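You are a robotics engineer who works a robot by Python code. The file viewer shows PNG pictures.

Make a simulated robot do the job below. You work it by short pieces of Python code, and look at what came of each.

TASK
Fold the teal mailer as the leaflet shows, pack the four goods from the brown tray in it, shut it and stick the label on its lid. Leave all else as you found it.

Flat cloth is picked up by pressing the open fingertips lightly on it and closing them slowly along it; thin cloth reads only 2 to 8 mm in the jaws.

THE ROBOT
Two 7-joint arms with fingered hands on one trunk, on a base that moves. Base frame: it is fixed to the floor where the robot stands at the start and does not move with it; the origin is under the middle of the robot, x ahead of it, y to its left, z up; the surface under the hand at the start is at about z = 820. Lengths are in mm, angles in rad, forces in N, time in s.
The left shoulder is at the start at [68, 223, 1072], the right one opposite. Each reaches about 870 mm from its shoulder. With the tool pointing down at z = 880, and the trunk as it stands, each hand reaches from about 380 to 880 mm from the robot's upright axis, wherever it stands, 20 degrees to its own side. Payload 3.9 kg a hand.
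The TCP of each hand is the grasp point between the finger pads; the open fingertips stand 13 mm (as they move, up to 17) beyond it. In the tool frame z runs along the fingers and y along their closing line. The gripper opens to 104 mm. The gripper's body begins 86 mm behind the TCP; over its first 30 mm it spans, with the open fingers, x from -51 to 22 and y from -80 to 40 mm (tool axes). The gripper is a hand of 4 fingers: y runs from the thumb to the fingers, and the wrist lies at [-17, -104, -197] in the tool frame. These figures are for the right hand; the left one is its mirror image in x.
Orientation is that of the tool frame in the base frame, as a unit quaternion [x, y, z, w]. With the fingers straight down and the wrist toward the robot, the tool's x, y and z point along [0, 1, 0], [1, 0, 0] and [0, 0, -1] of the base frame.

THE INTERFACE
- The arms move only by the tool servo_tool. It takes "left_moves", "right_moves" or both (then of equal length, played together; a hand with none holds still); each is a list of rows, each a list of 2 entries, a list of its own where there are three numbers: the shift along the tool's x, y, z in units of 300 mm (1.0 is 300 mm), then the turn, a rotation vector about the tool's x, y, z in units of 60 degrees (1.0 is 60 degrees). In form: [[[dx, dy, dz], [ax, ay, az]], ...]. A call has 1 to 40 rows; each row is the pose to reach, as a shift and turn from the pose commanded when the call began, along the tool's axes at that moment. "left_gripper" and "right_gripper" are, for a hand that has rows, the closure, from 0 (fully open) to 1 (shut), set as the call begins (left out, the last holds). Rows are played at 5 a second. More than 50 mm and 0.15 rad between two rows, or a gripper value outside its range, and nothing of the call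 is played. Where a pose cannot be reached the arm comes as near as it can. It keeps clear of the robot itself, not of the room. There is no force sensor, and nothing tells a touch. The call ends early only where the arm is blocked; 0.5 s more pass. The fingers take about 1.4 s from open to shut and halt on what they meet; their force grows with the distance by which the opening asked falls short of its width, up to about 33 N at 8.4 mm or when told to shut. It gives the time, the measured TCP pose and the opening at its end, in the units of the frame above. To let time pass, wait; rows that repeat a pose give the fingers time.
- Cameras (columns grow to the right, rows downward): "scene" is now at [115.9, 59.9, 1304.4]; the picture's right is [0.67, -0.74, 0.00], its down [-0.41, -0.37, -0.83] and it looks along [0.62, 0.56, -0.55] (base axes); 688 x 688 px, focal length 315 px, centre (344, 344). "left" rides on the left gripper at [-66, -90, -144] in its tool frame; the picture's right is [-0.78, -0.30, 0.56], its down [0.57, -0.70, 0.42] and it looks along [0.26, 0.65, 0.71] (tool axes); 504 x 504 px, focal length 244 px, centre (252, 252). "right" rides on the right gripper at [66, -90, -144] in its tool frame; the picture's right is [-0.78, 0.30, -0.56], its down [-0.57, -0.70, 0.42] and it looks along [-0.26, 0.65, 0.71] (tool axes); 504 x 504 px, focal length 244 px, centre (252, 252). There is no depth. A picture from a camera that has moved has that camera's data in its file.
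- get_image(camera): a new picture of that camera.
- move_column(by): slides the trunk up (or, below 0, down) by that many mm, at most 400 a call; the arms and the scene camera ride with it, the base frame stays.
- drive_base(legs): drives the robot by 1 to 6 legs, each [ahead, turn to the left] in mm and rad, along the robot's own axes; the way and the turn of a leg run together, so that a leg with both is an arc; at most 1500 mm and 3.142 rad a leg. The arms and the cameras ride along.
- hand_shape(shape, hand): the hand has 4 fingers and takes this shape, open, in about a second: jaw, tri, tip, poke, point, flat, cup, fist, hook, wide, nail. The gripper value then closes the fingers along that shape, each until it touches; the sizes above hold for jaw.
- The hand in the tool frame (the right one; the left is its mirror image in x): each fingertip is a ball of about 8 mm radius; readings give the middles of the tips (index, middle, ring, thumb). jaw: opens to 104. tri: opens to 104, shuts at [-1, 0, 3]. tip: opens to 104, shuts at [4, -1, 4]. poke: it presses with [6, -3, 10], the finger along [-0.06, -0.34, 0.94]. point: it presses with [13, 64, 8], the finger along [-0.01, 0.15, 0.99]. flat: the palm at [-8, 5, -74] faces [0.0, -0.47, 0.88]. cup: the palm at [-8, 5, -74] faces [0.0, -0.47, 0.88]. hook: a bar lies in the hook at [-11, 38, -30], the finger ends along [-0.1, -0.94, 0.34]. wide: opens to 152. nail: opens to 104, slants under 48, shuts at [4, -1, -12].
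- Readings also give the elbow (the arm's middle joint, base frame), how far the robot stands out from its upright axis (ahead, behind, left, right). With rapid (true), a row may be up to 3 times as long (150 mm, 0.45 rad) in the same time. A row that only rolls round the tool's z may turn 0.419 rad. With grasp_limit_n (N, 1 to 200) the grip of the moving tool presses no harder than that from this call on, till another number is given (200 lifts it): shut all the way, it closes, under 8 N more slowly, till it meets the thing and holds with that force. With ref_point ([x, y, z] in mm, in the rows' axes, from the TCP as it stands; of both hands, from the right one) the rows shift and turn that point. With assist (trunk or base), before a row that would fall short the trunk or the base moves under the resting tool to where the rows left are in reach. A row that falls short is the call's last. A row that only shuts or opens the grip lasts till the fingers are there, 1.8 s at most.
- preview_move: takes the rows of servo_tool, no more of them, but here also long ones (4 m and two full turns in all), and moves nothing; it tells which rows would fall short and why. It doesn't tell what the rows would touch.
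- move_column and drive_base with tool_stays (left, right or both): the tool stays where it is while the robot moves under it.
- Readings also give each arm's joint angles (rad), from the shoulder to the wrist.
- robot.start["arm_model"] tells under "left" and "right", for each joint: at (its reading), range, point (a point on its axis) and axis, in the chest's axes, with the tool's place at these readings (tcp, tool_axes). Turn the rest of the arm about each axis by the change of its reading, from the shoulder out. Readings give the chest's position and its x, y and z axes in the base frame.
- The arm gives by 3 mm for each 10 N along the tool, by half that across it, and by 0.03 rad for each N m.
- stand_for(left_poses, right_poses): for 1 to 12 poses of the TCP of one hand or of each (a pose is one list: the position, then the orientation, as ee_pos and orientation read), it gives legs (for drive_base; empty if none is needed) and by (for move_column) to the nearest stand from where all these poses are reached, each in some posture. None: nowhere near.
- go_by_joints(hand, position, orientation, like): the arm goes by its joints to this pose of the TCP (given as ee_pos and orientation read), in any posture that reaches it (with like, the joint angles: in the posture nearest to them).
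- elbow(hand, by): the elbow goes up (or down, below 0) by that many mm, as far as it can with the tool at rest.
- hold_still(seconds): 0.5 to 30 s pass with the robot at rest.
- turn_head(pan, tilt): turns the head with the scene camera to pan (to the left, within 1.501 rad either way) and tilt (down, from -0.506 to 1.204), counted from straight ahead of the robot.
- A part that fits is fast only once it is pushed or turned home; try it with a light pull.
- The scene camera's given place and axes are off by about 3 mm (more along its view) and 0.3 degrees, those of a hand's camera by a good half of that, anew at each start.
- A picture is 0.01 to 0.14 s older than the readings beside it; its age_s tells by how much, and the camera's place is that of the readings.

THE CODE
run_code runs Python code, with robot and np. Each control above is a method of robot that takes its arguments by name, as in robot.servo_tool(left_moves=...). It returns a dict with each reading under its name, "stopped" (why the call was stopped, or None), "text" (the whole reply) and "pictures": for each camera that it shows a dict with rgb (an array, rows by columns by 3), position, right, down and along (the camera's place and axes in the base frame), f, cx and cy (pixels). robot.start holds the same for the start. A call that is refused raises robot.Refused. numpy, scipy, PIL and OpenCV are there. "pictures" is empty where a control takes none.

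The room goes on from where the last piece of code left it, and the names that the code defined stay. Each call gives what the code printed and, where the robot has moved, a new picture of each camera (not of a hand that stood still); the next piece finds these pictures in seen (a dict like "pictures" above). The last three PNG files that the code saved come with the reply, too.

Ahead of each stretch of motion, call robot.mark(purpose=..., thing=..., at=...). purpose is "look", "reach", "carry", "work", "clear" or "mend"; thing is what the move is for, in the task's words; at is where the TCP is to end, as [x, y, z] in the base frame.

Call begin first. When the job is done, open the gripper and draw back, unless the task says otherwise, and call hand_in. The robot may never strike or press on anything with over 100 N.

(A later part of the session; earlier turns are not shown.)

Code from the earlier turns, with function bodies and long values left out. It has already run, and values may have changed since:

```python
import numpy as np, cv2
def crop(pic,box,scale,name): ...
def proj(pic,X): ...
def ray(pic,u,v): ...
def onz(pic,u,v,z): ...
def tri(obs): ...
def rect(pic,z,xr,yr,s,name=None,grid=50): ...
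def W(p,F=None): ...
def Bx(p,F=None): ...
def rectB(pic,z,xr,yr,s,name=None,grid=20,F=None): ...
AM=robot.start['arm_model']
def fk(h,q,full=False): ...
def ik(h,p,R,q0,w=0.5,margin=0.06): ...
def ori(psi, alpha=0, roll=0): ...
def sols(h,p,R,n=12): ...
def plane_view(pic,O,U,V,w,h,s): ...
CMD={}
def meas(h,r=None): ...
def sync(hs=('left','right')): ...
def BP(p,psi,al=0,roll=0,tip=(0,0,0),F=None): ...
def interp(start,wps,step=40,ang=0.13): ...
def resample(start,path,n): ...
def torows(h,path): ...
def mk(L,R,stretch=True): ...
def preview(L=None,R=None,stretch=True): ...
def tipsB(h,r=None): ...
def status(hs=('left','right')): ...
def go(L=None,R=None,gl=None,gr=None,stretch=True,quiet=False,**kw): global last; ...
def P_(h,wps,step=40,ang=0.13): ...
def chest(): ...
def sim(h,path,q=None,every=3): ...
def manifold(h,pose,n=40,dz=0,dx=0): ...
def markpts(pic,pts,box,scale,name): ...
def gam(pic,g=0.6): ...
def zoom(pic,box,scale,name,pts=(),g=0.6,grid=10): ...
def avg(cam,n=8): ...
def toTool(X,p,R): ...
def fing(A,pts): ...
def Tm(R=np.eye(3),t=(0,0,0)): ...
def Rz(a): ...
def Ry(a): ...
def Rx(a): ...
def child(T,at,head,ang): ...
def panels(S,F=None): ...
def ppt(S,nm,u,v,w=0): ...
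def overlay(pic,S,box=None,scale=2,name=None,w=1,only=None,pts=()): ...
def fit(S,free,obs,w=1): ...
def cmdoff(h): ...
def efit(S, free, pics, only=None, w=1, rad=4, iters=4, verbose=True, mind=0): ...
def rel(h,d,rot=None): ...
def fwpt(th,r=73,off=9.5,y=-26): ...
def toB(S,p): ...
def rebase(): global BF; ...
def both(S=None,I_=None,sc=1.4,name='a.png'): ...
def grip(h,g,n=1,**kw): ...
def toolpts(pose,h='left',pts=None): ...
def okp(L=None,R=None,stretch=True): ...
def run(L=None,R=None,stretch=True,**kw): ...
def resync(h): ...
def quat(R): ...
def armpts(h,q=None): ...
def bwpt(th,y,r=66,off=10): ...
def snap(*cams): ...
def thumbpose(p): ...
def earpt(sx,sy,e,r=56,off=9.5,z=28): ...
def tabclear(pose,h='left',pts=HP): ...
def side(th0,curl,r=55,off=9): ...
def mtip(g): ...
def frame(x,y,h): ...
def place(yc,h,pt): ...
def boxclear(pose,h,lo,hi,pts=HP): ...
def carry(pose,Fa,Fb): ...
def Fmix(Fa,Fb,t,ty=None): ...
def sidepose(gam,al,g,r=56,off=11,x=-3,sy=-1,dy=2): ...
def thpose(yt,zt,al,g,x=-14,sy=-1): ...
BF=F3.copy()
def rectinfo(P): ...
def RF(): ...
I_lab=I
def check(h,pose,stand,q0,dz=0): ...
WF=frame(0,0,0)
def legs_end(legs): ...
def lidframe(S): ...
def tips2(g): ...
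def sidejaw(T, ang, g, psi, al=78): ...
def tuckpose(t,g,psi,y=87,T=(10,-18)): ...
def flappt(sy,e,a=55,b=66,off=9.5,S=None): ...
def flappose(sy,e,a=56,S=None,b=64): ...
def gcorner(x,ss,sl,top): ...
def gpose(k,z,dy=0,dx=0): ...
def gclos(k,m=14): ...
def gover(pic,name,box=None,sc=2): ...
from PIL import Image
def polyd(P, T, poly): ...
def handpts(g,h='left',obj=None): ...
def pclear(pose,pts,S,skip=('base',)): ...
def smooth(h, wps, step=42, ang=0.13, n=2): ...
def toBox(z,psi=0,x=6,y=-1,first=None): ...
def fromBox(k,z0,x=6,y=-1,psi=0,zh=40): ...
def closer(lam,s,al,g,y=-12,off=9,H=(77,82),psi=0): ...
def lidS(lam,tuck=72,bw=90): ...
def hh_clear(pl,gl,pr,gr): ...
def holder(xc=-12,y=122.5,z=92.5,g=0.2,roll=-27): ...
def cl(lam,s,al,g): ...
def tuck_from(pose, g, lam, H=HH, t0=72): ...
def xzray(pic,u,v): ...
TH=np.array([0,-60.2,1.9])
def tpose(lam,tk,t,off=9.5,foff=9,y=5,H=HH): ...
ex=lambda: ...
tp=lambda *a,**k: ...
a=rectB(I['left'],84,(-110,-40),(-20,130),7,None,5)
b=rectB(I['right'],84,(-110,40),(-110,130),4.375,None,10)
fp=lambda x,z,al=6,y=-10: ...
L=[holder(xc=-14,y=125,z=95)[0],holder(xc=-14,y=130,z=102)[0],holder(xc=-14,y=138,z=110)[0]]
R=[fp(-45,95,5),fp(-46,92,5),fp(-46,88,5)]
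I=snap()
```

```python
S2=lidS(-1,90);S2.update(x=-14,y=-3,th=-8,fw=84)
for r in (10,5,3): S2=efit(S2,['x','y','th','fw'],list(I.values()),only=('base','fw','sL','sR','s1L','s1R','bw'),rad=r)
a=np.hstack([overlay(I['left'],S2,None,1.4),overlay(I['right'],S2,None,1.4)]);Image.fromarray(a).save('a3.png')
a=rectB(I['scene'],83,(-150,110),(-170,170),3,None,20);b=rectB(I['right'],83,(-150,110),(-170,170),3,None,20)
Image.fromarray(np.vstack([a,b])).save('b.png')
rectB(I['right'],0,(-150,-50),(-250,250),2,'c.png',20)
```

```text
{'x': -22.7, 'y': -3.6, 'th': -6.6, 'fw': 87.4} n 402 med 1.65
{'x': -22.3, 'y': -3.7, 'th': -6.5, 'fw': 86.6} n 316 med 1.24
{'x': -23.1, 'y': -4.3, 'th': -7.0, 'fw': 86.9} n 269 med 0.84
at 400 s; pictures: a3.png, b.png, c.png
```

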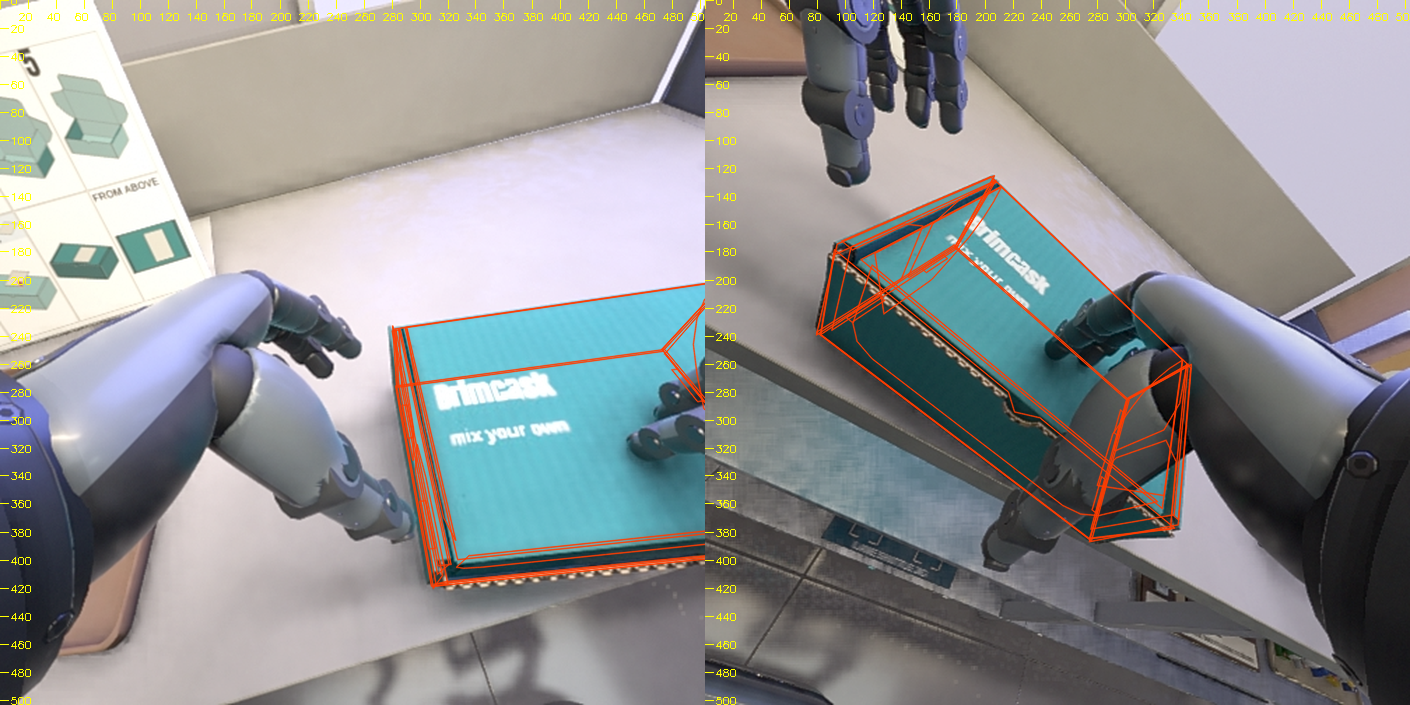

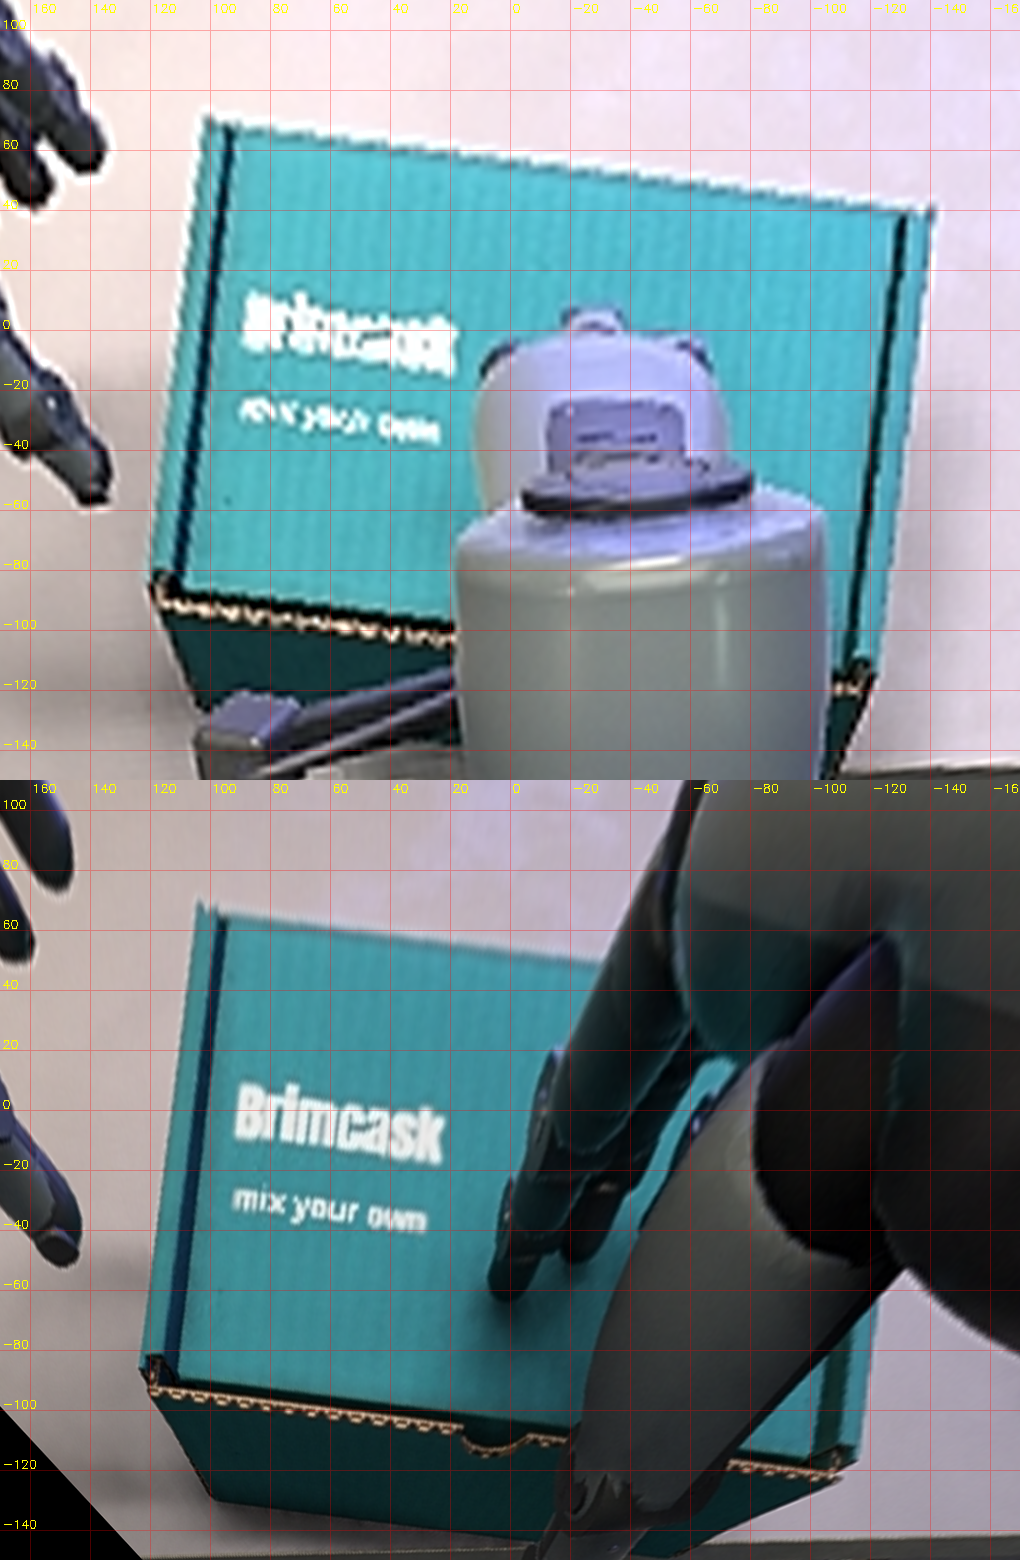

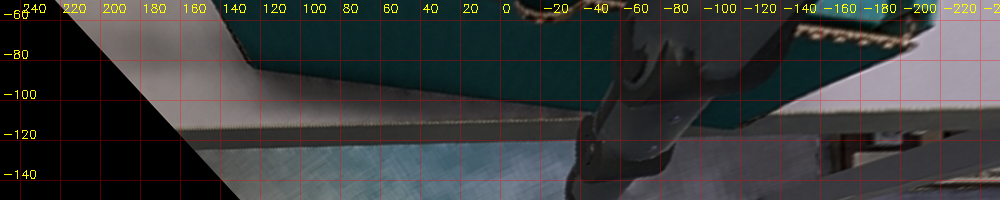

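```python
print(type(I_lab),I_lab.keys() if hasattr(I_lab,'keys') else '')
for k,p in I_lab.items():
    print(k,p['position'].round(),proj(p,np.array([560,50,897.])).round())
a=rect(I['scene'],897,(470,690),(-50,150),4.5,None,10)
ims=[a]+[rect(p,897,(470,690),(-50,150),4.5,None,10) for k,p in I_lab.items() if k=='right']
Image.fromarray(np.hstack(ims)).save('b.png')
zoom(I['scene'],(490,290,620,390),7,'c.png',g=0.9)
```

```text
<class 'dict'> dict_keys(['scene', 'left', 'right'])
scene [ 183.  355. 1347.] [555. 347.]
left [ 430.  780. 1114.] [262.  42.]
right [ 446.   80. 1180.] [164. 485.]
at 400 s; pictures: b.png, c.png
```

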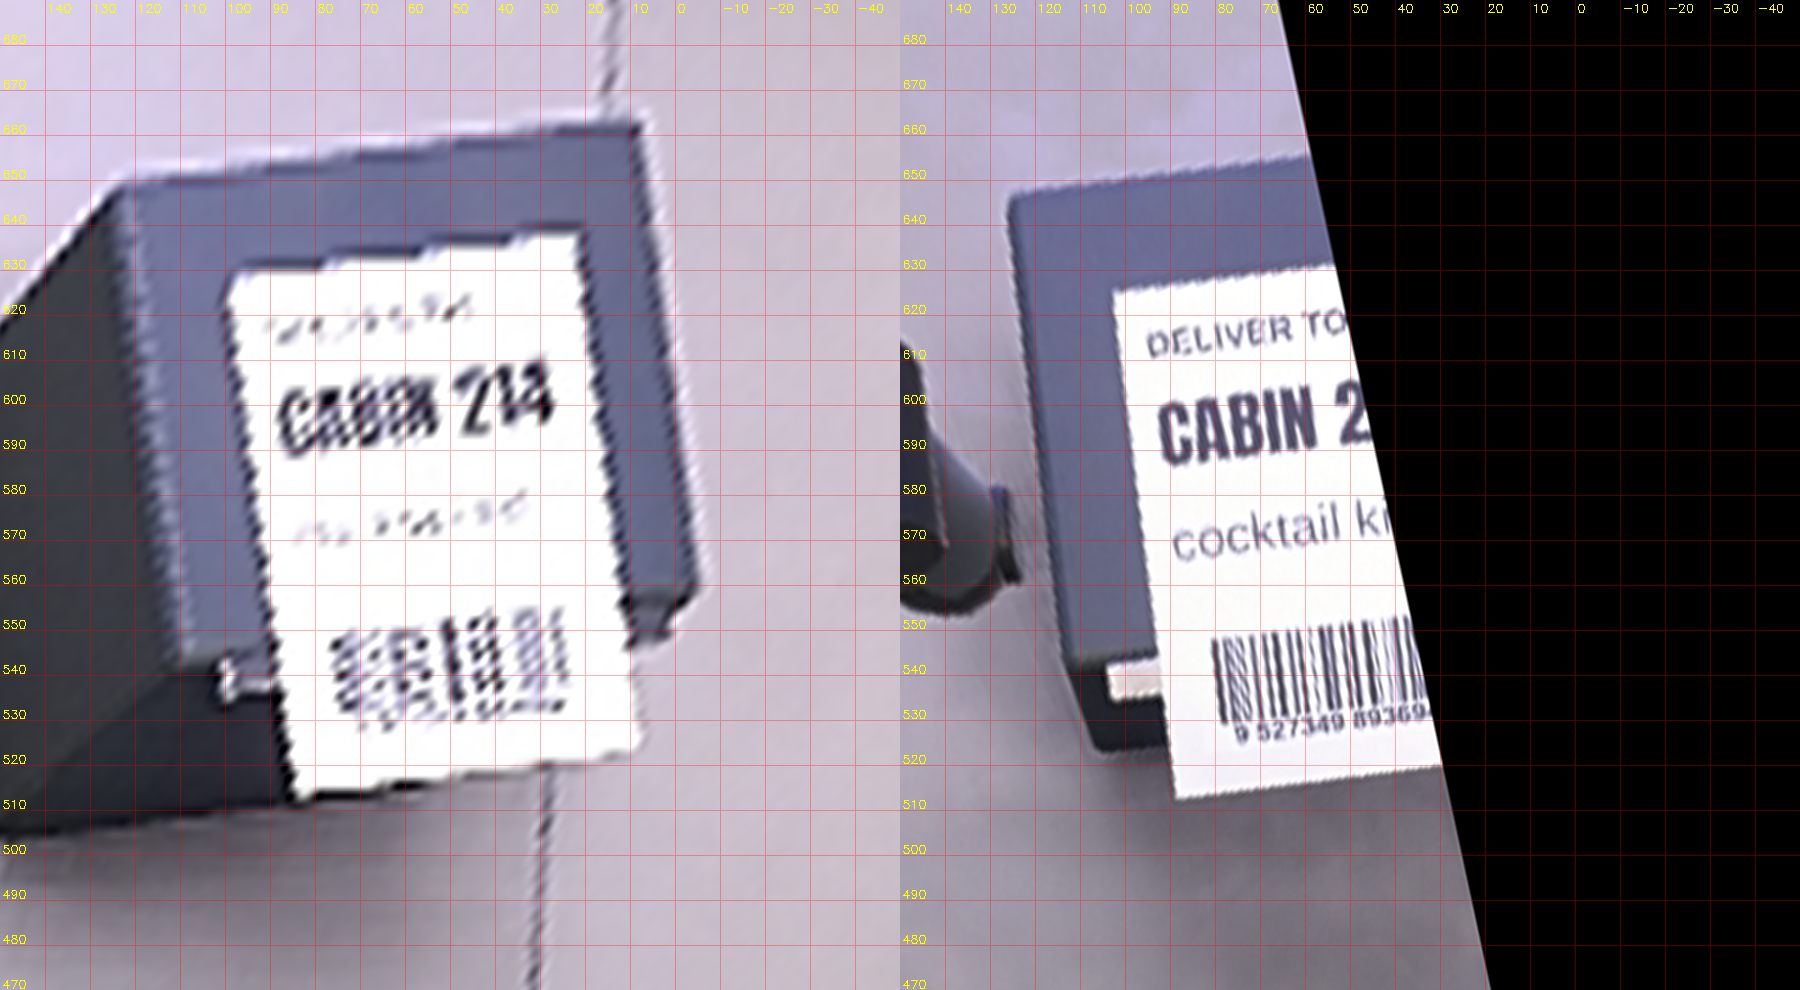

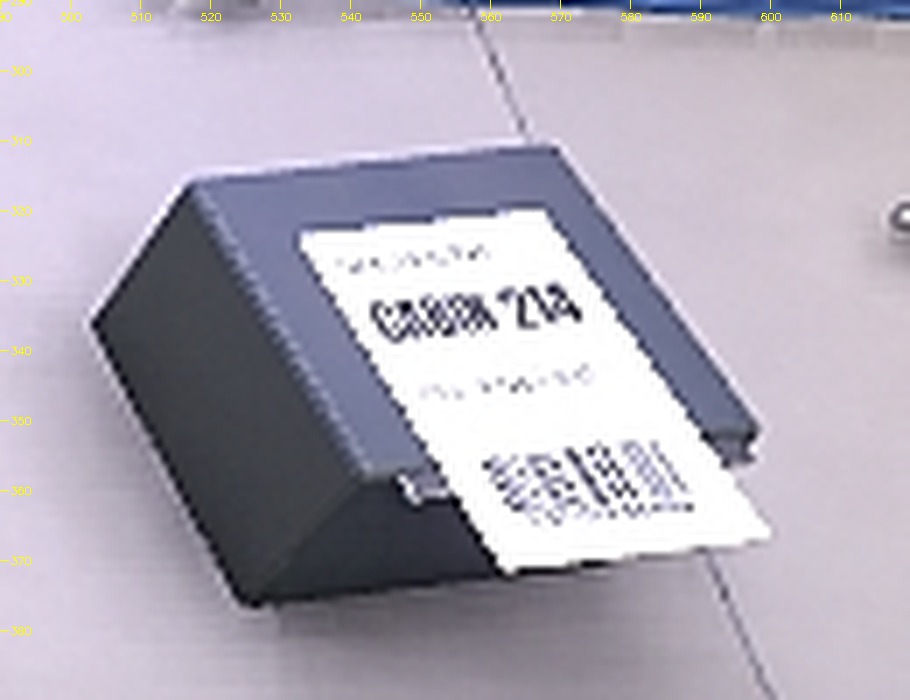

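```python
sc=I['scene'];rc=I_lab['right']
def P897(pic,x,y): return proj(pic,np.array([x,y,897.]))
for a,b in (((628,100),(625,103)),((512,85),(512.5,89))):
    print(tri([(sc,*P897(sc,*a)),(rc,*P897(rc,*b))]))
LB=dict(near=np.array([515.3,50.8,901.]),hd=7.2)
def lpose(d,al=84,dz=0,dy=0):
    h=np.radians(LB['hd']);p=LB['near']+d*np.array([np.cos(h),np.sin(h),0])+dy*np.array([-np.sin(h),np.cos(h),0])+[0,0,dz-820]
    return BP(p,LB['hd'],al,tip=(0,0,3.5),F=WF)
th=lambda x,y,z,al,psi=-3: BP((x,y,z),psi,al,tip=TH)
R1=P_('right',[fp(-46,96,6),th(-150,-25,78,16),th(-124,-45,64,25),(*th(-86,-45,64,25),10)],step=24)
R2=smooth('right',[th(-112,-60,66,28)],n=0)
a=R1[-1];old=CMD['right'];CMD['right']=a
R2=smooth('right',[th(-120,-62,68,30),BP((-105,-200,112),4,55),BP((-105,-340,96),11,76),lpose(-42)],step=42);CMD['right']=old
pts=handpts(0,'right')
S3=dict(S2)
print([pclear(p,{k:v for k,v in pts.items() if k!='ttip'},S3)[0] for p in R1])
S3.update(x=4,th=-3);print([pclear(p,pts,S3)[0] for p in R2])
def lowz(p,g):
    A=np.array(list(handpts(g,'right').values()),float);P=p[0]+A[:,:3]@p[1].T;Pb=np.array([Bx(q) for q in P])
    return round(np.min(np.hypot(np.maximum(-108-Pb[:,0],0),np.maximum(Pb[:,2],0))-A[:,3]))
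print([lowz(p,0) for p in R2],lowz(lpose(9),0.55))
q=sim('right',R1+R2+[lpose(-15),lpose(9),lpose(9,dz=40)],every=2)
print(okp(None,R1+R2+[lpose(-15),lpose(9),lpose(9,dz=40)]))
```

```text
(array([623.91644969, 102.94210882, 900.4856975 ]), [array([0.1, 0.5]), array([0.9, 0.1])])
(array([510.60722344,  88.49309847, 901.06813764]), [array([-0.3, -0.5]), array([-1.2,  0.1])])
[7, 14, 20, 22, 16, 8, 1, -2, 1]
[26, 35, 47, 76, 106, 140, 175, 212, 249, 287]
[59, 59, 59, 58, 53, 46, 37, 28, 20, 13] 19
0 e 0.0 [ 0.77  0.7  -1.37  2.37  0.11 -1.77  1.64] elb [-233. -371.  222.] wr [-230.  -27.  278.]
2 e 0.0 [ 0.76  0.74 -1.46  2.36 -0.11 -1.78  1.72] elb [-238. -382.  226.] wr [-248.  -37.  257.]
4 e 0.0 [ 0.76  0.82 -1.54  2.31 -0.31 -1.69  1.78] elb [-246. -401.  235.] wr [-249.  -55.  225.]
6 e 0.0 [ 0.78  0.83 -1.51  2.28 -0.27 -1.65  1.77] elb [-242. -401.  240.] wr [-230.  -55.  225.]
8 e 0.0 [ 0.8   0.83 -1.49  2.24 -0.24 -1.6   1.77] elb [-238. -400.  245.] wr [-211.  -55.  225.]
10 e 0.0 [ 0.69  1.07 -1.66  2.37 -0.68 -1.58  1.91] elb [-286. -457.  268.] wr [-282. -121.  195.]
12 e 0.0 [ 0.63  1.38 -1.79  2.33 -1.13 -1.47  2.22] elb [-341. -504.  326.] wr [-316. -212.  149.]
14 e 0.0 [ 0.59  1.55 -1.84  2.12 -1.46 -1.53  2.61] elb [-370. -518.  361.] wr [-324. -308.   95.]
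16 e 0.0 [ 0.56  1.54 -1.84  1.8  -1.6  -1.7   2.93] elb [-374. -518.  357.] wr [-312. -401.   42.]
17 e 20.0 [ 0.57  1.5  -1.87  1.67 -1.58 -1.8   2.94] elb [-368. -516.  347.] wr [-306. -428.   22.]
18 e 42.4 [ 0.48  1.47 -1.78  1.56 -1.57 -1.84  2.94] elb [-373. -515.  335.] wr [-300. -452.    7.]
19 e 42.3 [ 0.46  1.45 -1.69  1.54 -1.57 -1.77  2.94] elb [-371. -514.  329.] wr [-274. -444.    8.]
20 e 42.3 [ 0.45  1.42 -1.61  1.52 -1.57 -1.7   2.94] elb [-368. -512.  322.] wr [-252. -437.    9.]
21 e 39.7 [ 0.45  1.53 -1.58  1.64 -1.57 -1.67  2.94] elb [-378. -519.  351.] wr [-250. -438.   44.]
right hand would fall short: row 18, 19, 20, 21, 22 (row 18: joint 7 at its end (1 is at the shoulder); short by 16.0 mm and 0.035 rad; another posture of the arm reaches the last pose; with assist the robot looks for a place from which the rows are in reach)
right fingertips at the last pose, as now bent (base frame): [[529.0, 64.0, 989.0], [532.0, 42.0, 1000.0], [531.0, 18.0, 1001.0], [515.0, 51.0, 882.0]]
False
at 400 s; pictures: scene
```

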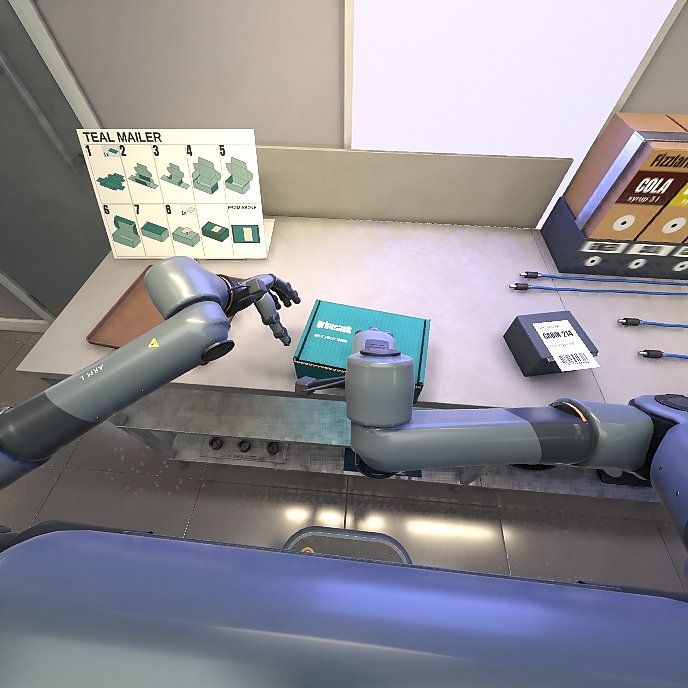

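```python
print(np.array(AM['right']['range']).round(2).tolist())
```

```text
[[-1.15, 2.97], [-0.4, 2.57], [-2.57, 2.57], [0.03, 2.51], [-2.86, 2.86], [-2.01, 2.01], [-3.0, 3.0]]
at 400 s; pictures: none, as the robot has not moved
```

```python
place=BP((-48,-20,118),-3,70,tip=(0,0,3.5))
for nm,P in (('pick84',lpose(9)),('pick75',lpose(9,75)),('place',place)):
    for dz in (0,-150):
        o=manifold('right',P,70,dz=dz);o.sort(key=lambda t:(np.sign(t[1][5]),t[1][2]))
        print(nm,dz,len(o))
        lastq=None
        for mg,q,e in o:
            if lastq is None or abs(q-lastq).max()>0.35: print('   ',round(mg,2),q.round(2).tolist(),e.round().tolist());lastq=q
```

```text
pick84 0 54
    0.02 [-0.11, 1.26, -0.74, 1.37, -2.02, -1.43, -2.98] [-443.0, -506.0, 271.0]
    0.12 [-0.3, 1.1, -0.37, 1.39, -2.28, -1.27, -2.89] [-483.0, -489.0, 239.0]
    0.19 [-0.4, 0.83, -0.01, 1.44, -2.67, -1.11, -2.69] [-522.0, -448.0, 194.0]
    0.1 [-0.37, 0.28, 0.5, 1.61, 2.76, -1.02, -2.16] [-532.0, -328.0, 115.0]
    0.41 [-0.24, 0.0, 0.75, 1.68, 2.36, -1.15, -1.91] [-496.0, -257.0, 93.0]
    0.15 [0.05, -0.25, 1.15, 1.74, 1.98, -1.41, -1.72] [-420.0, -189.0, 93.0]
    0.11 [0.69, -0.29, 1.92, 1.76, 1.52, -1.9, -1.63] [-279.0, -160.0, 148.0]
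    0.08 [0.9, 1.34, -2.2, 1.75, 1.64, 1.93, -0.28] [-307.0, -494.0, 344.0]
    0.24 [0.58, 1.42, -1.79, 1.76, 1.5, 1.77, -0.28] [-353.0, -509.0, 330.0]
    0.37 [0.28, 1.42, -1.41, 1.76, 1.4, 1.64, -0.26] [-390.0, -515.0, 314.0]
    0.7 [-0.28, 1.18, -0.63, 1.71, 1.05, 1.31, -0.15] [-481.0, -496.0, 253.0]
    0.72 [-0.43, 0.8, -0.25, 1.64, 0.6, 1.08, 0.1] [-533.0, -436.0, 185.0]
    0.76 [-0.39, 0.36, 0.1, 1.52, -0.04, 1.01, 0.52] [-534.0, -340.0, 120.0]
    0.55 [-0.3, 0.15, 0.33, 1.46, -0.4, 1.08, 0.74] [-510.0, -287.0, 99.0]
    0.18 [0.08, -0.23, 1.03, 1.38, -1.11, 1.43, 1.07] [-410.0, -195.0, 93.0]
pick84 -150 47
    0.02 [-0.69, 1.49, -0.01, 1.79, -1.91, -1.19, -2.98] [-501.0, -522.0, 214.0]
    0.2 [-0.68, 1.14, 0.22, 1.83, -2.28, -0.92, -2.81] [-551.0, -495.0, 140.0]
    0.06 [-0.61, 0.78, 0.42, 1.92, -2.8, -0.71, -2.45] [-576.0, -441.0, 63.0]
    0.14 [-0.48, 0.37, 0.6, 2.07, 2.72, -0.66, -1.87] [-565.0, -351.0, -13.0]
    0.03 [0.92, -0.37, 1.91, 2.21, 1.42, -1.85, -1.29] [-243.0, -126.0, 42.0]
    0.02 [1.5, 1.86, -2.55, 2.19, 1.52, 1.61, -0.25] [-404.0, -514.0, 307.0]
    0.3 [1.09, 1.89, -2.11, 2.21, 1.52, 1.58, -0.25] [-413.0, -516.0, 302.0]
    0.29 [0.66, 1.89, -1.66, 2.22, 1.54, 1.56, -0.25] [-418.0, -517.0, 299.0]
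    0.3 [0.27, 1.89, -1.25, 2.21, 1.56, 1.55, -0.25] [-422.0, -518.0, 297.0]
    0.35 [-0.72, 1.71, -0.16, 2.16, 1.48, 1.38, -0.24] [-467.0, -524.0, 263.0]
    0.43 [-0.62, 0.75, 0.13, 2.08, 0.55, 0.69, 0.23] [-581.0, -428.0, 53.0]
    0.53 [-0.5, 0.44, 0.23, 1.99, -0.03, 0.66, 0.67] [-566.0, -360.0, -8.0]
    0.6 [-0.39, 0.22, 0.37, 1.91, -0.45, 0.74, 0.99] [-538.0, -308.0, -39.0]
    0.28 [-0.12, -0.12, 0.73, 1.85, -1.01, 1.02, 1.35] [-461.0, -222.0, -61.0]
    0.03 [2.74, 2.02, 2.54, 2.1, 1.44, 1.5, -0.23] [-434.0, -514.0, 289.0]
pick75 0 47
    0.02 [-0.26, 1.34, -0.57, 1.5, -2.04, -1.22, -2.98] [-465.0, -514.0, 296.0]
    0.23 [-0.47, 1.02, -0.08, 1.55, -2.5, -0.97, -2.77] [-525.0, -479.0, 237.0]
    0.23 [-0.14, -0.17, 0.92, 1.87, 1.95, -1.19, -1.64] [-469.0, -210.0, 90.0]
    0.02 [0.86, -0.26, 2.06, 1.88, 1.25, -1.98, -1.61] [-245.0, -157.0, 176.0]
    0.02 [2.95, 2.49, 2.48, 1.35, -2.09, -1.29, -2.93] [-451.0, -494.0, 309.0]
    0.26 [0.99, 1.46, -2.26, 1.88, 1.65, 1.75, -0.28] [-322.0, -503.0, 376.0]
    0.51 [0.31, 1.55, -1.45, 1.9, 1.47, 1.5, -0.28] [-395.0, -522.0, 350.0]
    0.65 [-0.27, 1.39, -0.72, 1.87, 1.26, 1.24, -0.23] [-466.0, -517.0, 307.0]
    0.67 [-0.48, 1.09, -0.35, 1.83, 0.94, 1.0, -0.09] [-525.0, -486.0, 250.0]
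    0.63 [-0.52, 0.81, -0.16, 1.77, 0.57, 0.86, 0.13] [-555.0, -438.0, 197.0]
    0.67 [-0.48, 0.5, 0.04, 1.68, 0.06, 0.81, 0.48] [-559.0, -371.0, 145.0]
    0.6 [-0.38, 0.2, 0.3, 1.58, -0.47, 0.91, 0.83] [-534.0, -299.0, 108.0]
    0.37 [-0.24, -0.03, 0.58, 1.53, -0.85, 1.07, 1.04] [-493.0, -244.0, 92.0]
    0.08 [0.24, -0.32, 1.32, 1.5, -1.46, 1.51, 1.22] [-375.0, -169.0, 104.0]
    0.02 [2.95, 2.44, 2.31, 1.71, 1.2, 1.3, -0.17] [-452.0, -498.0, 319.0]
pick75 -150 44
    0.02 [-1.03, 2.55, -0.31, 1.87, -1.04, -1.89, -2.86] [-297.0, -433.0, 368.0]
    0.02 [-0.85, 2.2, -0.26, 1.87, -1.34, -1.6, -2.98] [-375.0, -487.0, 350.0]
    0.06 [-0.92, 1.49, 0.26, 1.87, -1.93, -1.0, -2.94] [-520.0, -519.0, 237.0]
    0.28 [-0.79, 1.15, 0.38, 1.92, -2.33, -0.72, -2.72] [-568.0, -495.0, 159.0]
    0.02 [-0.7, 0.86, 0.5, 2.01, -2.84, -0.54, -2.35] [-589.0, -454.0, 92.0]
    0.31 [-0.53, 0.42, 0.62, 2.2, 2.46, -0.52, -1.58] [-579.0, -364.0, 1.0]
    0.25 [-0.33, 0.07, 0.73, 2.27, 1.94, -0.79, -1.25] [-523.0, -274.0, -50.0]
    0.03 [0.9, -0.37, 1.81, 2.3, 1.26, -1.84, -1.23] [-246.0, -126.0, 39.0]
    0.22 [1.35, 2.05, -2.31, 2.29, 1.5, 1.31, -0.22] [-455.0, -511.0, 317.0]
    0.21 [0.94, 2.02, -1.9, 2.3, 1.55, 1.35, -0.22] [-444.0, -511.0, 324.0]
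    0.21 [0.5, 2.02, -1.46, 2.31, 1.61, 1.39, -0.22] [-436.0, -509.0, 329.0]
    0.22 [0.01, 2.03, -0.97, 2.29, 1.67, 1.43, -0.22] [-425.0, -506.0, 336.0]
    0.25 [-0.47, 2.1, -0.51, 2.27, 1.75, 1.51, -0.21] [-405.0, -497.0, 347.0]
    0.3 [-0.79, 1.03, 0.2, 2.22, 0.96, 0.62, -0.01] [-587.0, -475.0, 129.0]
    0.47 [-0.54, 0.48, 0.28, 2.04, -0.2, 0.52, 0.87] [-576.0, -370.0, 3.0]
    0.53 [-0.44, 0.3, 0.39, 1.98, -0.59, 0.62, 1.17] [-553.0, -329.0, -27.0]
    0.32 [-0.15, -0.08, 0.75, 1.92, -1.19, 0.98, 1.55] [-470.0, -234.0, -61.0]
    0.06 [0.89, -0.34, 1.93, 1.94, -1.92, 1.84, 1.56] [-244.0, -136.0, 35.0]
    0.02 [2.95, 1.83, 2.32, 2.19, 1.59, 1.44, -0.22] [-421.0, -505.0, 339.0]
place 0 41
    0.14 [0.77, 0.6, -1.76, 1.83, -1.09, -1.86, 1.96] [-235.0, -346.0, 202.0]
    0.45 [0.4, 0.58, -1.4, 1.81, -1.39, -1.55, 1.85] [-319.0, -359.0, 146.0]
    0.71 [0.05, 0.44, -1.07, 1.8, -1.69, -1.22, 1.84] [-415.0, -336.0, 107.0]
    0.62 [-0.26, 0.22, -0.78, 1.81, -2.06, -0.88, 1.96] [-503.0, -278.0, 96.0]
    0.24 [-0.53, -0.05, -0.56, 1.87, -2.62, -0.6, 2.31] [-569.0, -199.0, 116.0]
    0.02 [-0.8, -0.36, -0.47, 2.02, 2.8, -0.48, 2.98] [-603.0, -108.0, 165.0]
    0.09 [0.83, 0.62, -1.65, 2.17, 2.05, 1.92, -1.52] [-221.0, -348.0, 220.0]
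    0.33 [0.39, 0.61, -1.33, 2.19, 1.78, 1.55, -1.64] [-322.0, -369.0, 150.0]
    0.33 [0.02, 0.47, -1.07, 2.18, 1.56, 1.2, -1.67] [-425.0, -342.0, 109.0]
    0.37 [-0.45, 0.08, -0.84, 2.14, 1.09, 0.68, -1.52] [-557.0, -232.0, 108.0]
    0.26 [-0.62, -0.14, -0.81, 2.09, 0.7, 0.52, -1.27] [-591.0, -166.0, 133.0]
    0.11 [-0.74, -0.29, -0.8, 2.01, 0.31, 0.48, -0.97] [-601.0, -119.0, 157.0]
place -150 41
    0.02 [2.57, -0.01, -2.42, 2.47, 0.87, -1.93, -2.98] [-274.0, -56.0, 438.0]
    0.02 [1.11, 0.71, -1.73, 2.23, -0.83, -1.99, 1.76] [-181.0, -352.0, 143.0]
    0.34 [0.36, 0.52, -1.16, 2.17, -1.3, -1.41, 1.41] [-325.0, -348.0, -12.0]
    0.37 [-0.04, 0.25, -0.92, 2.15, -1.58, -0.97, 1.34] [-441.0, -284.0, -58.0]
    0.34 [-0.4, -0.06, -0.77, 2.14, -1.95, -0.55, 1.47] [-538.0, -195.0, -45.0]
    0.02 [-0.86, -0.38, -0.74, 2.39, 2.7, -0.1, 2.91] [-610.0, -94.0, 29.0]
    0.24 [-0.52, -0.16, -0.74, 2.16, -2.15, -0.42, 1.61] [-562.0, -165.0, -30.0]
    0.03 [-0.84, -0.37, -0.72, 2.37, 2.83, -0.11, 2.79] [-608.0, -97.0, 25.0]
    0.11 [-0.7, -0.29, -0.69, 2.23, -2.66, -0.23, 2.05] [-591.0, -123.0, -1.0]
    0.08 [2.53, -0.02, -2.16, 2.18, -2.24, 1.93, -0.2] [-271.0, -52.0, 431.0]
    0.02 [-0.88, -0.38, -0.95, 2.48, 1.46, 0.07, -2.3] [-616.0, -88.0, 37.0]
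at 400 s; pictures: none, as the robot has not moved
```

```python
def lpose(d,al=84,dz=0,dy=0,sk=0):
    h=np.radians(LB['hd']);p=LB['near']+d*np.array([np.cos(h),np.sin(h),0])+dy*np.array([-np.sin(h),np.cos(h),0])+[0,0,dz-820]
    return BP(p,LB['hd']+sk,al,tip=(0,0,3.5),F=WF)
for sk in (10,20,30,40):
  for al in (84,76):
    for dz in (0,-100):
        o=[t for t in manifold('right',lpose(9,al,sk=sk),40,dz=dz) if t[1][5]<0 and t[1][6]>0]
        o.sort(key=lambda t:-t[0])
        print(sk,al,dz,len(o),[(round(mg,2),q.round(2).tolist(),e.round().tolist()) for mg,q,e in o[:1]])
```

```text
10 84 0 0 []
10 84 -100 0 []
10 76 0 0 []
10 76 -100 0 []
20 84 0 0 []
20 84 -100 0 []
20 76 0 0 []
20 76 -100 0 []
30 84 0 0 []
30 84 -100 0 []
30 76 0 0 []
30 76 -100 0 []
40 84 0 0 []
40 84 -100 0 []
40 76 0 0 []
40 76 -100 0 []
at 400 s; pictures: none, as the robot has not moved
```

```python
for sk in (-10,-20,-30):
  for al in (84,76):
    for dz in (0,):
        o=[t for t in manifold('right',lpose(9,al,sk=sk),60,dz=dz) if t[1][5]<0 and t[1][6]>0]
        o.sort(key=lambda t:-t[0])
        print(sk,al,dz,len(o),[(round(mg,2),q.round(2).tolist(),e.round().tolist()) for mg,q,e in o[:1]])
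c,Rc=chest()
def jpath(q0,q1,n=12):
    out=[]
    for f in np.linspace(0,1,n):
        q=q0+(q1-q0)*f;p,R=fk('right',q)[:2];out.append((Rc@p+c,Rc@R))
    return out
start=BP((-105,-200,130),4,50)
q0=sim('right',R1+P_('right',[start])[-1:],every=100)
for guess in ([-0.28,1.18,-0.63,1.71,1.05,1.31,-0.15],[0.28,1.42,-1.41,1.76,1.4,1.64,-0.26],[-0.39,0.36,0.1,1.52,-0.04,1.01,0.52]):
    P=lpose(-60,80,dz=30);q1,e=ik('right',Rc.T@(P[0]-c),Rc.T@P[1],np.array(guess),w=0.5);print(q1.round(2),e)
    for p in jpath(q0,q1): print('   ',Bx(p[0]).round(),(p[1][:,2]@BF[:3,:3]).round(1),pclear(p,handpts(0.5,'right'),S3),lowz(p,0.5),hh_clear(CMD['left'],0.2,p,0.5)[0])
```

```text
-10 84 0 0 []
-10 76 0 0 []
-20 84 0 10 [(np.float64(0.13), [0.04, 1.3, -1.07, 1.53, -1.59, -1.59, 2.87], [-420.0, -507.0, 276.0])]
-20 76 0 10 [(np.float64(0.16), [-0.03, 1.39, -1.01, 1.66, -1.53, -1.46, 2.84], [-431.0, -516.0, 301.0])]
-30 84 0 6 [(np.float64(0.31), [-0.13, 1.15, -0.81, 1.57, -1.62, -1.52, 2.69], [-452.0, -492.0, 241.0])]
-30 76 0 10 [(np.float64(0.36), [-0.3, 1.14, -0.6, 1.69, -1.62, -1.31, 2.64], [-486.0, -492.0, 245.0])]
0 e 0.0 [ 0.77  0.7  -1.37  2.37  0.11 -1.77  1.64] elb [-233. -371.  222.] wr [-230.  -27.  278.]
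9 e 0.1 [ 0.6   1.54 -1.75  2.43 -1.14 -1.39  2.25] elb [-367. -517.  361.] wr [-321. -232.  176.]
[-0.59  1.42 -0.52  1.95  1.15  1.41 -0.19] 0.0013584767344766403
    [-105. -200.  130.] [ 0.8  0.1 -0.6] (87, 'sR', 'ttip') 96 302
    [-112. -207.   55.] [ 0.6 -0.  -0.8] (59, 'sR', 'iDIP') 38 304
    [-134. -212.   -6.] [ 0.3 -0.1 -0.9] (56, 'sR', 'iPIP') -8 309
    [-164. -209.  -48.] [ 0.1 -0.  -1. ] (64, 'sR', 'iPIP') -9 317
    [-191. -200.  -69.] [-0.   0.1 -1. ] (82, 'sR', 'iPIP') 10 324
    [-207. -189.  -71.] [-0.1  0.2 -1. ] (90, 'sR', 'rPIP') 23 323
    [-208. -181.  -57.] [-0.1  0.4 -0.9] (84, 'sR', 'rPIP') 25 317
    [-192. -185.  -31.] [ 0.   0.6 -0.8] (84, 'sR', 'rPIP') 16 319
    [-164. -209.    2.] [ 0.2  0.7 -0.7] (86, 'sR', 'mtip') 5 329
    [-133. -258.   38.] [ 0.5  0.7 -0.5] (118, 'sR', 'itip') 34 367
    [-110. -333.   75.] [ 0.8  0.5 -0.4] (192, 'sR', 'itip') 37 440
    [-109. -428.  112.] [ 1.   0.2 -0.2] (293, 'sR', 'itip') 67 536
[ 0.19  1.66 -1.47  1.99  1.37  1.71 -0.28] 0.00060776644810476
    [-105. -200.  130.] [ 0.8  0.1 -0.6] (87, 'sR', 'ttip') 96 302
    [-119. -212.   45.] [ 0.5 -0.  -0.9] (62, 'sR', 'iPIP') 38 307
    [-153. -220.  -21.] [ 0.2 -0.1 -1. ] (69, 'sR', 'iPIP') -7 320
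    [-196. -221.  -62.] [ 0.  -0.1 -1. ] (94, 'sR', 'iPIP') 16 336
    [-233. -213.  -79.] [-0.2  0.  -1. ] (123, 'sR', 'rPIP') 47 349
    [-255. -201.  -74.] [-0.3  0.2 -0.9] (128, 'sR', 'rPIP') 62 351
    [-255. -190.  -54.] [-0.3  0.4 -0.9] (119, 'sR', 'rPIP') 62 341
    [-233. -192.  -24.] [-0.1  0.6 -0.8] (110, 'sR', 'rPIP') 50 338
    [-195. -214.    9.] [ 0.1  0.7 -0.7] (107, 'sR', 'rtip') 33 341
    [-152. -262.   44.] [ 0.4  0.7 -0.5] (130, 'sR', 'itip') 52 374
    [-119. -335.   78.] [ 0.7  0.6 -0.4] (197, 'sR', 'itip') 43 445
    [-109. -428.  112.] [ 1.   0.2 -0.2] (293, 'sR', 'itip') 67 536
[-0.63  0.39  0.18  1.75 -0.06  0.96  0.61] 0.000688598878490425
    [-105. -200.  130.] [ 0.8  0.1 -0.6] (87, 'sR', 'ttip') 96 302
    [ -95. -163.   92.] [ 0.7  0.1 -0.7] (29, 'sR', 'itip') 60 266
    [ -87. -128.   65.] [ 0.6  0.2 -0.8] (-6, 'lid', 'itip') 35 229
    [-78. -99.  50.] [ 0.5  0.2 -0.8] (-7, 'feR', 'rtip') 22 198
    [-67. -78.  46.] [ 0.4  0.3 -0.9] (-8, 'lid', 'rDIP') 18 179
    [-53. -71.  51.] [ 0.4  0.4 -0.8] (-7, 'fw', 'ttip') 23 174
    [-37. -82.  63.] [ 0.4  0.5 -0.8] (-11, 'feR', 'tIP') 32 185
    [ -21. -113.   77.] [ 0.5  0.6 -0.7] (-6, 'sR', 'ttip') 43 216
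    [ -13. -167.   90.] [ 0.6  0.6 -0.6] (33, 'sR', 'itip') 53 272
    [ -19. -242.  100.] [ 0.7  0.6 -0.4] (104, 's1R', 'itip') 58 351
    [ -49. -332.  106.] [ 0.8  0.4 -0.3] (195, 'sR', 'itip') 58 441
    [-109. -428.  112.] [ 1.   0.2 -0.2] (293, 'sR', 'itip') 67 536
at 400 s; pictures: none, as the robot has not moved
```

```python
SK=-25
lp=lambda d,dz=0,dy=0,al=86: lpose(d,al,dz,dy,SK)
old=CMD['right'];CMD['right']=R1[-1]
R2=smooth('right',[th(-120,-62,68,30),BP((-100,-200,112),-7,55),BP((-92,-350,98),-11,78),lp(-36,dy=12)],step=42);CMD['right']=old
print([pclear(p,pts,S3)[0] for p in R2],[lowz(p,0) for p in R2],lowz(lp(9.5),0.55))
rest=[lp(-15),lp(9.5),lp(9.5,dz=40)]
q=sim('right',R1+R2+rest,every=2)
print(okp(None,R1+R2+rest))
print(Bx(lp(9.5)[0]))
```

```text
[25, 33, 41, 65, 96, 130, 160, 174, 192, 216] [59, 59, 58, 56, 52, 46, 38, 31, 23, 12] 17
0 e 0.0 [ 0.77  0.7  -1.37  2.37  0.11 -1.77  1.64] elb [-233. -371.  222.] wr [-230.  -27.  278.]
2 e 0.0 [ 0.76  0.74 -1.46  2.36 -0.11 -1.78  1.72] elb [-238. -382.  226.] wr [-248.  -37.  257.]
4 e 0.0 [ 0.76  0.82 -1.54  2.31 -0.31 -1.69  1.78] elb [-246. -401.  235.] wr [-249.  -55.  225.]
6 e 0.0 [ 0.78  0.83 -1.51  2.28 -0.27 -1.65  1.77] elb [-242. -401.  240.] wr [-230.  -55.  225.]
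8 e 0.0 [ 0.8   0.83 -1.49  2.24 -0.24 -1.6   1.77] elb [-238. -400.  245.] wr [-211.  -55.  225.]
10 e 0.0 [ 0.7   1.01 -1.65  2.36 -0.64 -1.67  1.88] elb [-278. -445.  256.] wr [-280. -106.  197.]
12 e 0.0 [ 0.62  1.23 -1.76  2.32 -0.99 -1.68  2.09] elb [-320. -485.  289.] wr [-312. -171.  152.]
14 e 0.0 [ 0.57  1.37 -1.81  2.17 -1.22 -1.75  2.33] elb [-348. -505.  316.] wr [-320. -240.  101.]
16 e 0.0 [ 0.52  1.4  -1.8   1.94 -1.31 -1.86  2.57] elb [-360. -509.  321.] wr [-309. -311.   47.]
18 e 0.0 [ 0.38  1.36 -1.66  1.62 -1.35 -1.95  2.8 ] elb [-375. -508.  299.] wr [-292. -385.   -9.]
20 e 0.0 [ 0.44  1.31 -1.63  1.54 -1.31 -1.86  2.82] elb [-359. -501.  292.] wr [-244. -386.   -9.]
21 e 0.0 [ 0.46  1.43 -1.61  1.68 -1.31 -1.83  2.78] elb [-367. -512.  325.] wr [-244. -386.   31.]
True
[ -41.79668665 -409.5185393    81.24414766]
at 400 s; pictures: scene
```

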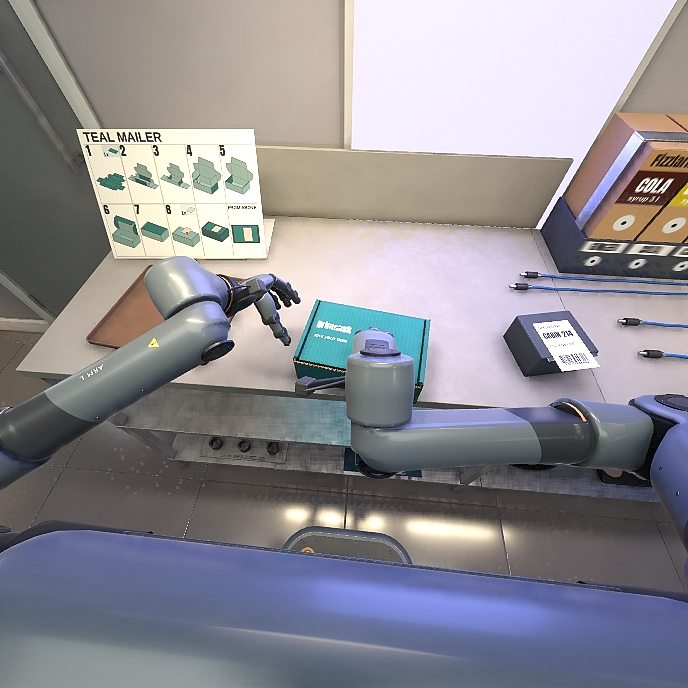

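```python
robot.mark(purpose='mend',thing='teal mailer: slide it back from the table edge',at=R1[-1][0].round().tolist())
run(None,R1)
I=snap()
a=rectB(I['scene'],83,(-130,130),(-170,170),3,None,20);b=rectB(I['left'],83,(-130,130),(-170,170),3,None,20)
Image.fromarray(np.vstack([a,b])).save('b.png')
```

```text
right tcpB [-31.1 -48.4  91.6] errB [ 1.2 -0.6  0.4] rot [ 0.002  0.007 -0.003] w 103.2 q [0.798, 0.829, -1.484, 2.238, -0.229, -1.602, 1.765] elbowB [-238. -398.  248.]
   tipsB [[22.8, -39.5, 112.8], [24.2, -62.6, 113.4], [21.7, -86.2, 116.8], [-86.9, -45.2, 65.9]] tool [[11.9, 57.3, 2.9], [-11.1, 60.0, 3.4], [-34.8, 60.4, -0.2], [0.1, -61.5, 0.1]]
at 402 s; pictures: scene, right, b.png
```

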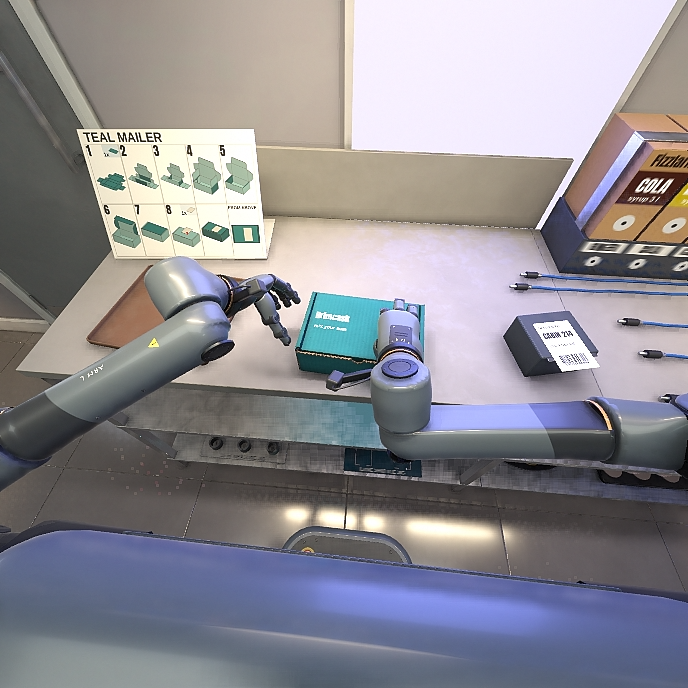

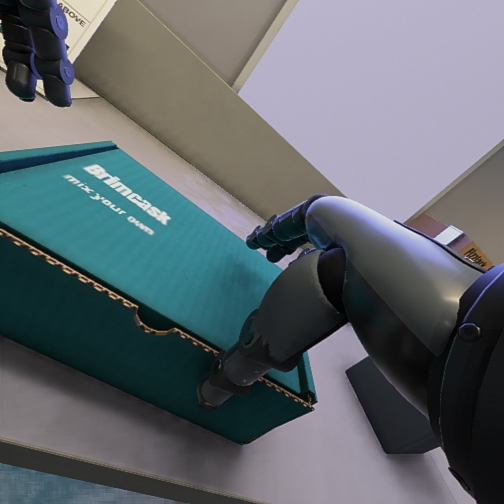

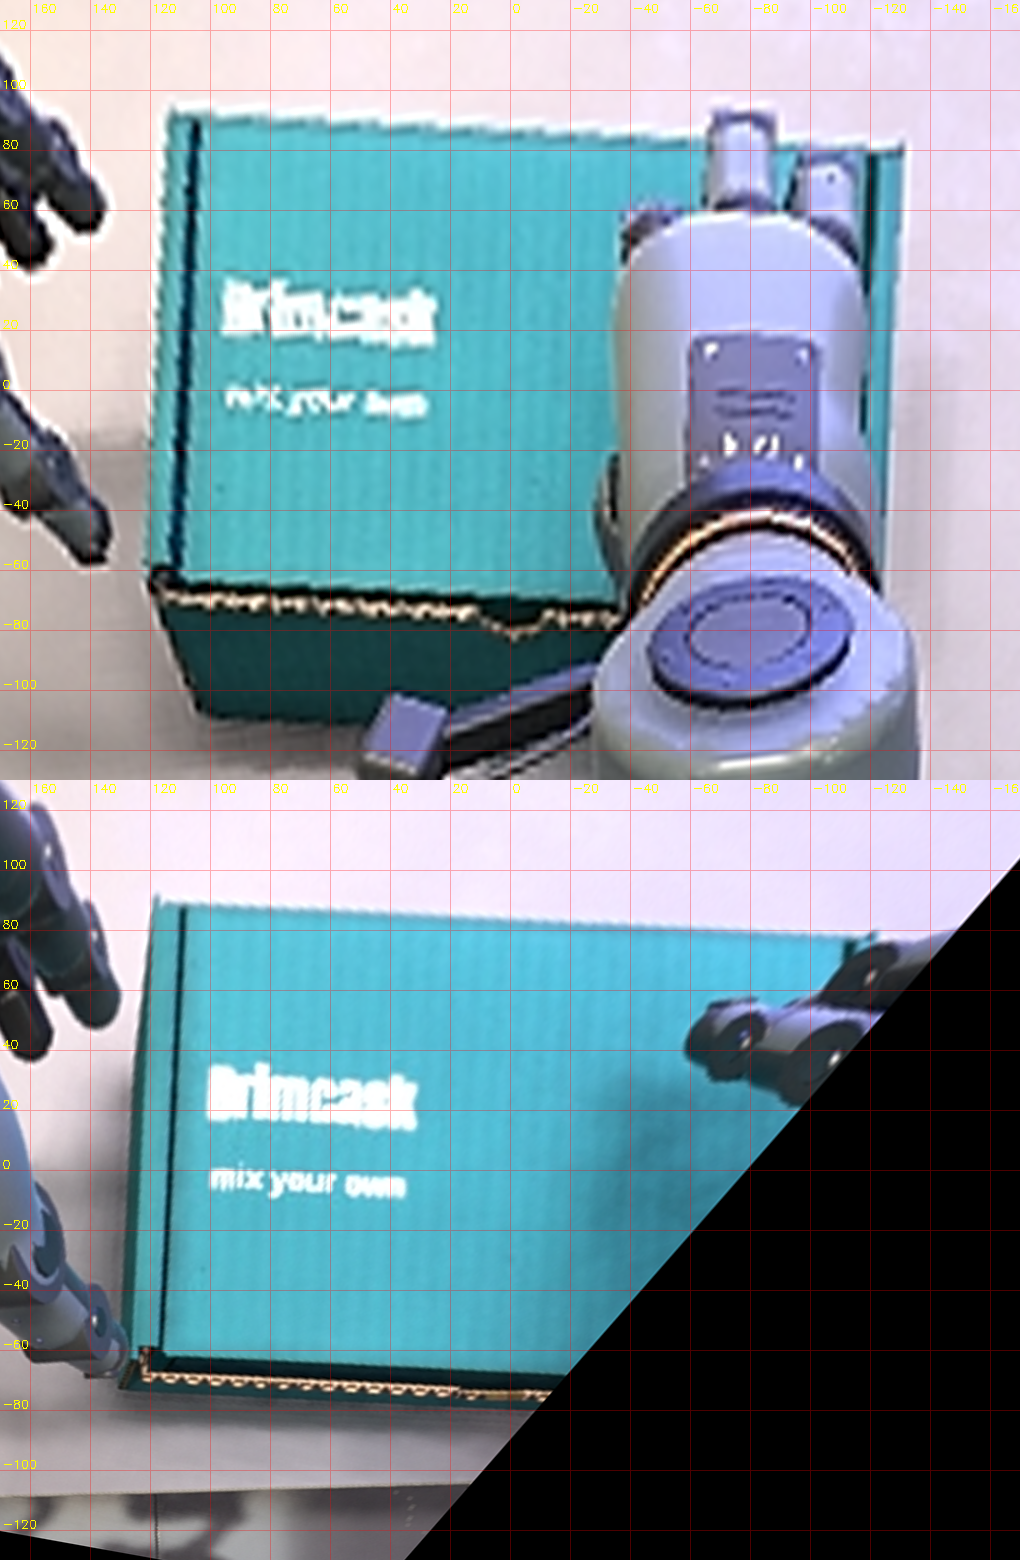

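```python
robot.mark(purpose='reach',thing='label',at=lp(9.5)[0].round().tolist())
run(None,R2[:2],quiet=True)
run(None,R2[2:],gr=0.6)
I=snap()
zoom(I['right'],(130,150,430,450),3.4,'r.png',g=0.6,grid=20)
S4=dict(S2);S4.update(x=5,y=-1,th=-2.7,fw=90)
for r in (6,3): S4=efit(S4,['x','y','th','fw'],[I['scene'],I['left']],only=('base','fw','sL','sR','s1L','s1R','bw'),rad=r)
```

```text
right tcpB [ -89.9 -407.    82.6] errB [-1.   1.6  1.4] rot [-0.002  0.    -0.008] w 41.7 q [0.201, 1.354, -1.426, 1.623, -1.435, -1.869, 2.78] elbowB [-398. -509.  292.]
   tipsB [[-82.6, -399.3, 109.8], [-85.7, -418.3, 111.8], [-94.6, -439.1, 111.3], [-88.8, -407.2, 53.6]] tool [[9.0, 27.5, 3.7], [-10.2, 29.5, 4.3], [-32.4, 28.7, -0.1], [0.1, -28.9, 3.1]]
{'x': 9.3, 'y': 2.9, 'th': -2.5, 'fw': 87.1} n 241 med 0.73
{'x': 9.0, 'y': 1.9, 'th': -2.6, 'fw': 87.1} n 233 med 0.47
at 405 s; pictures: scene, right, r.png
```

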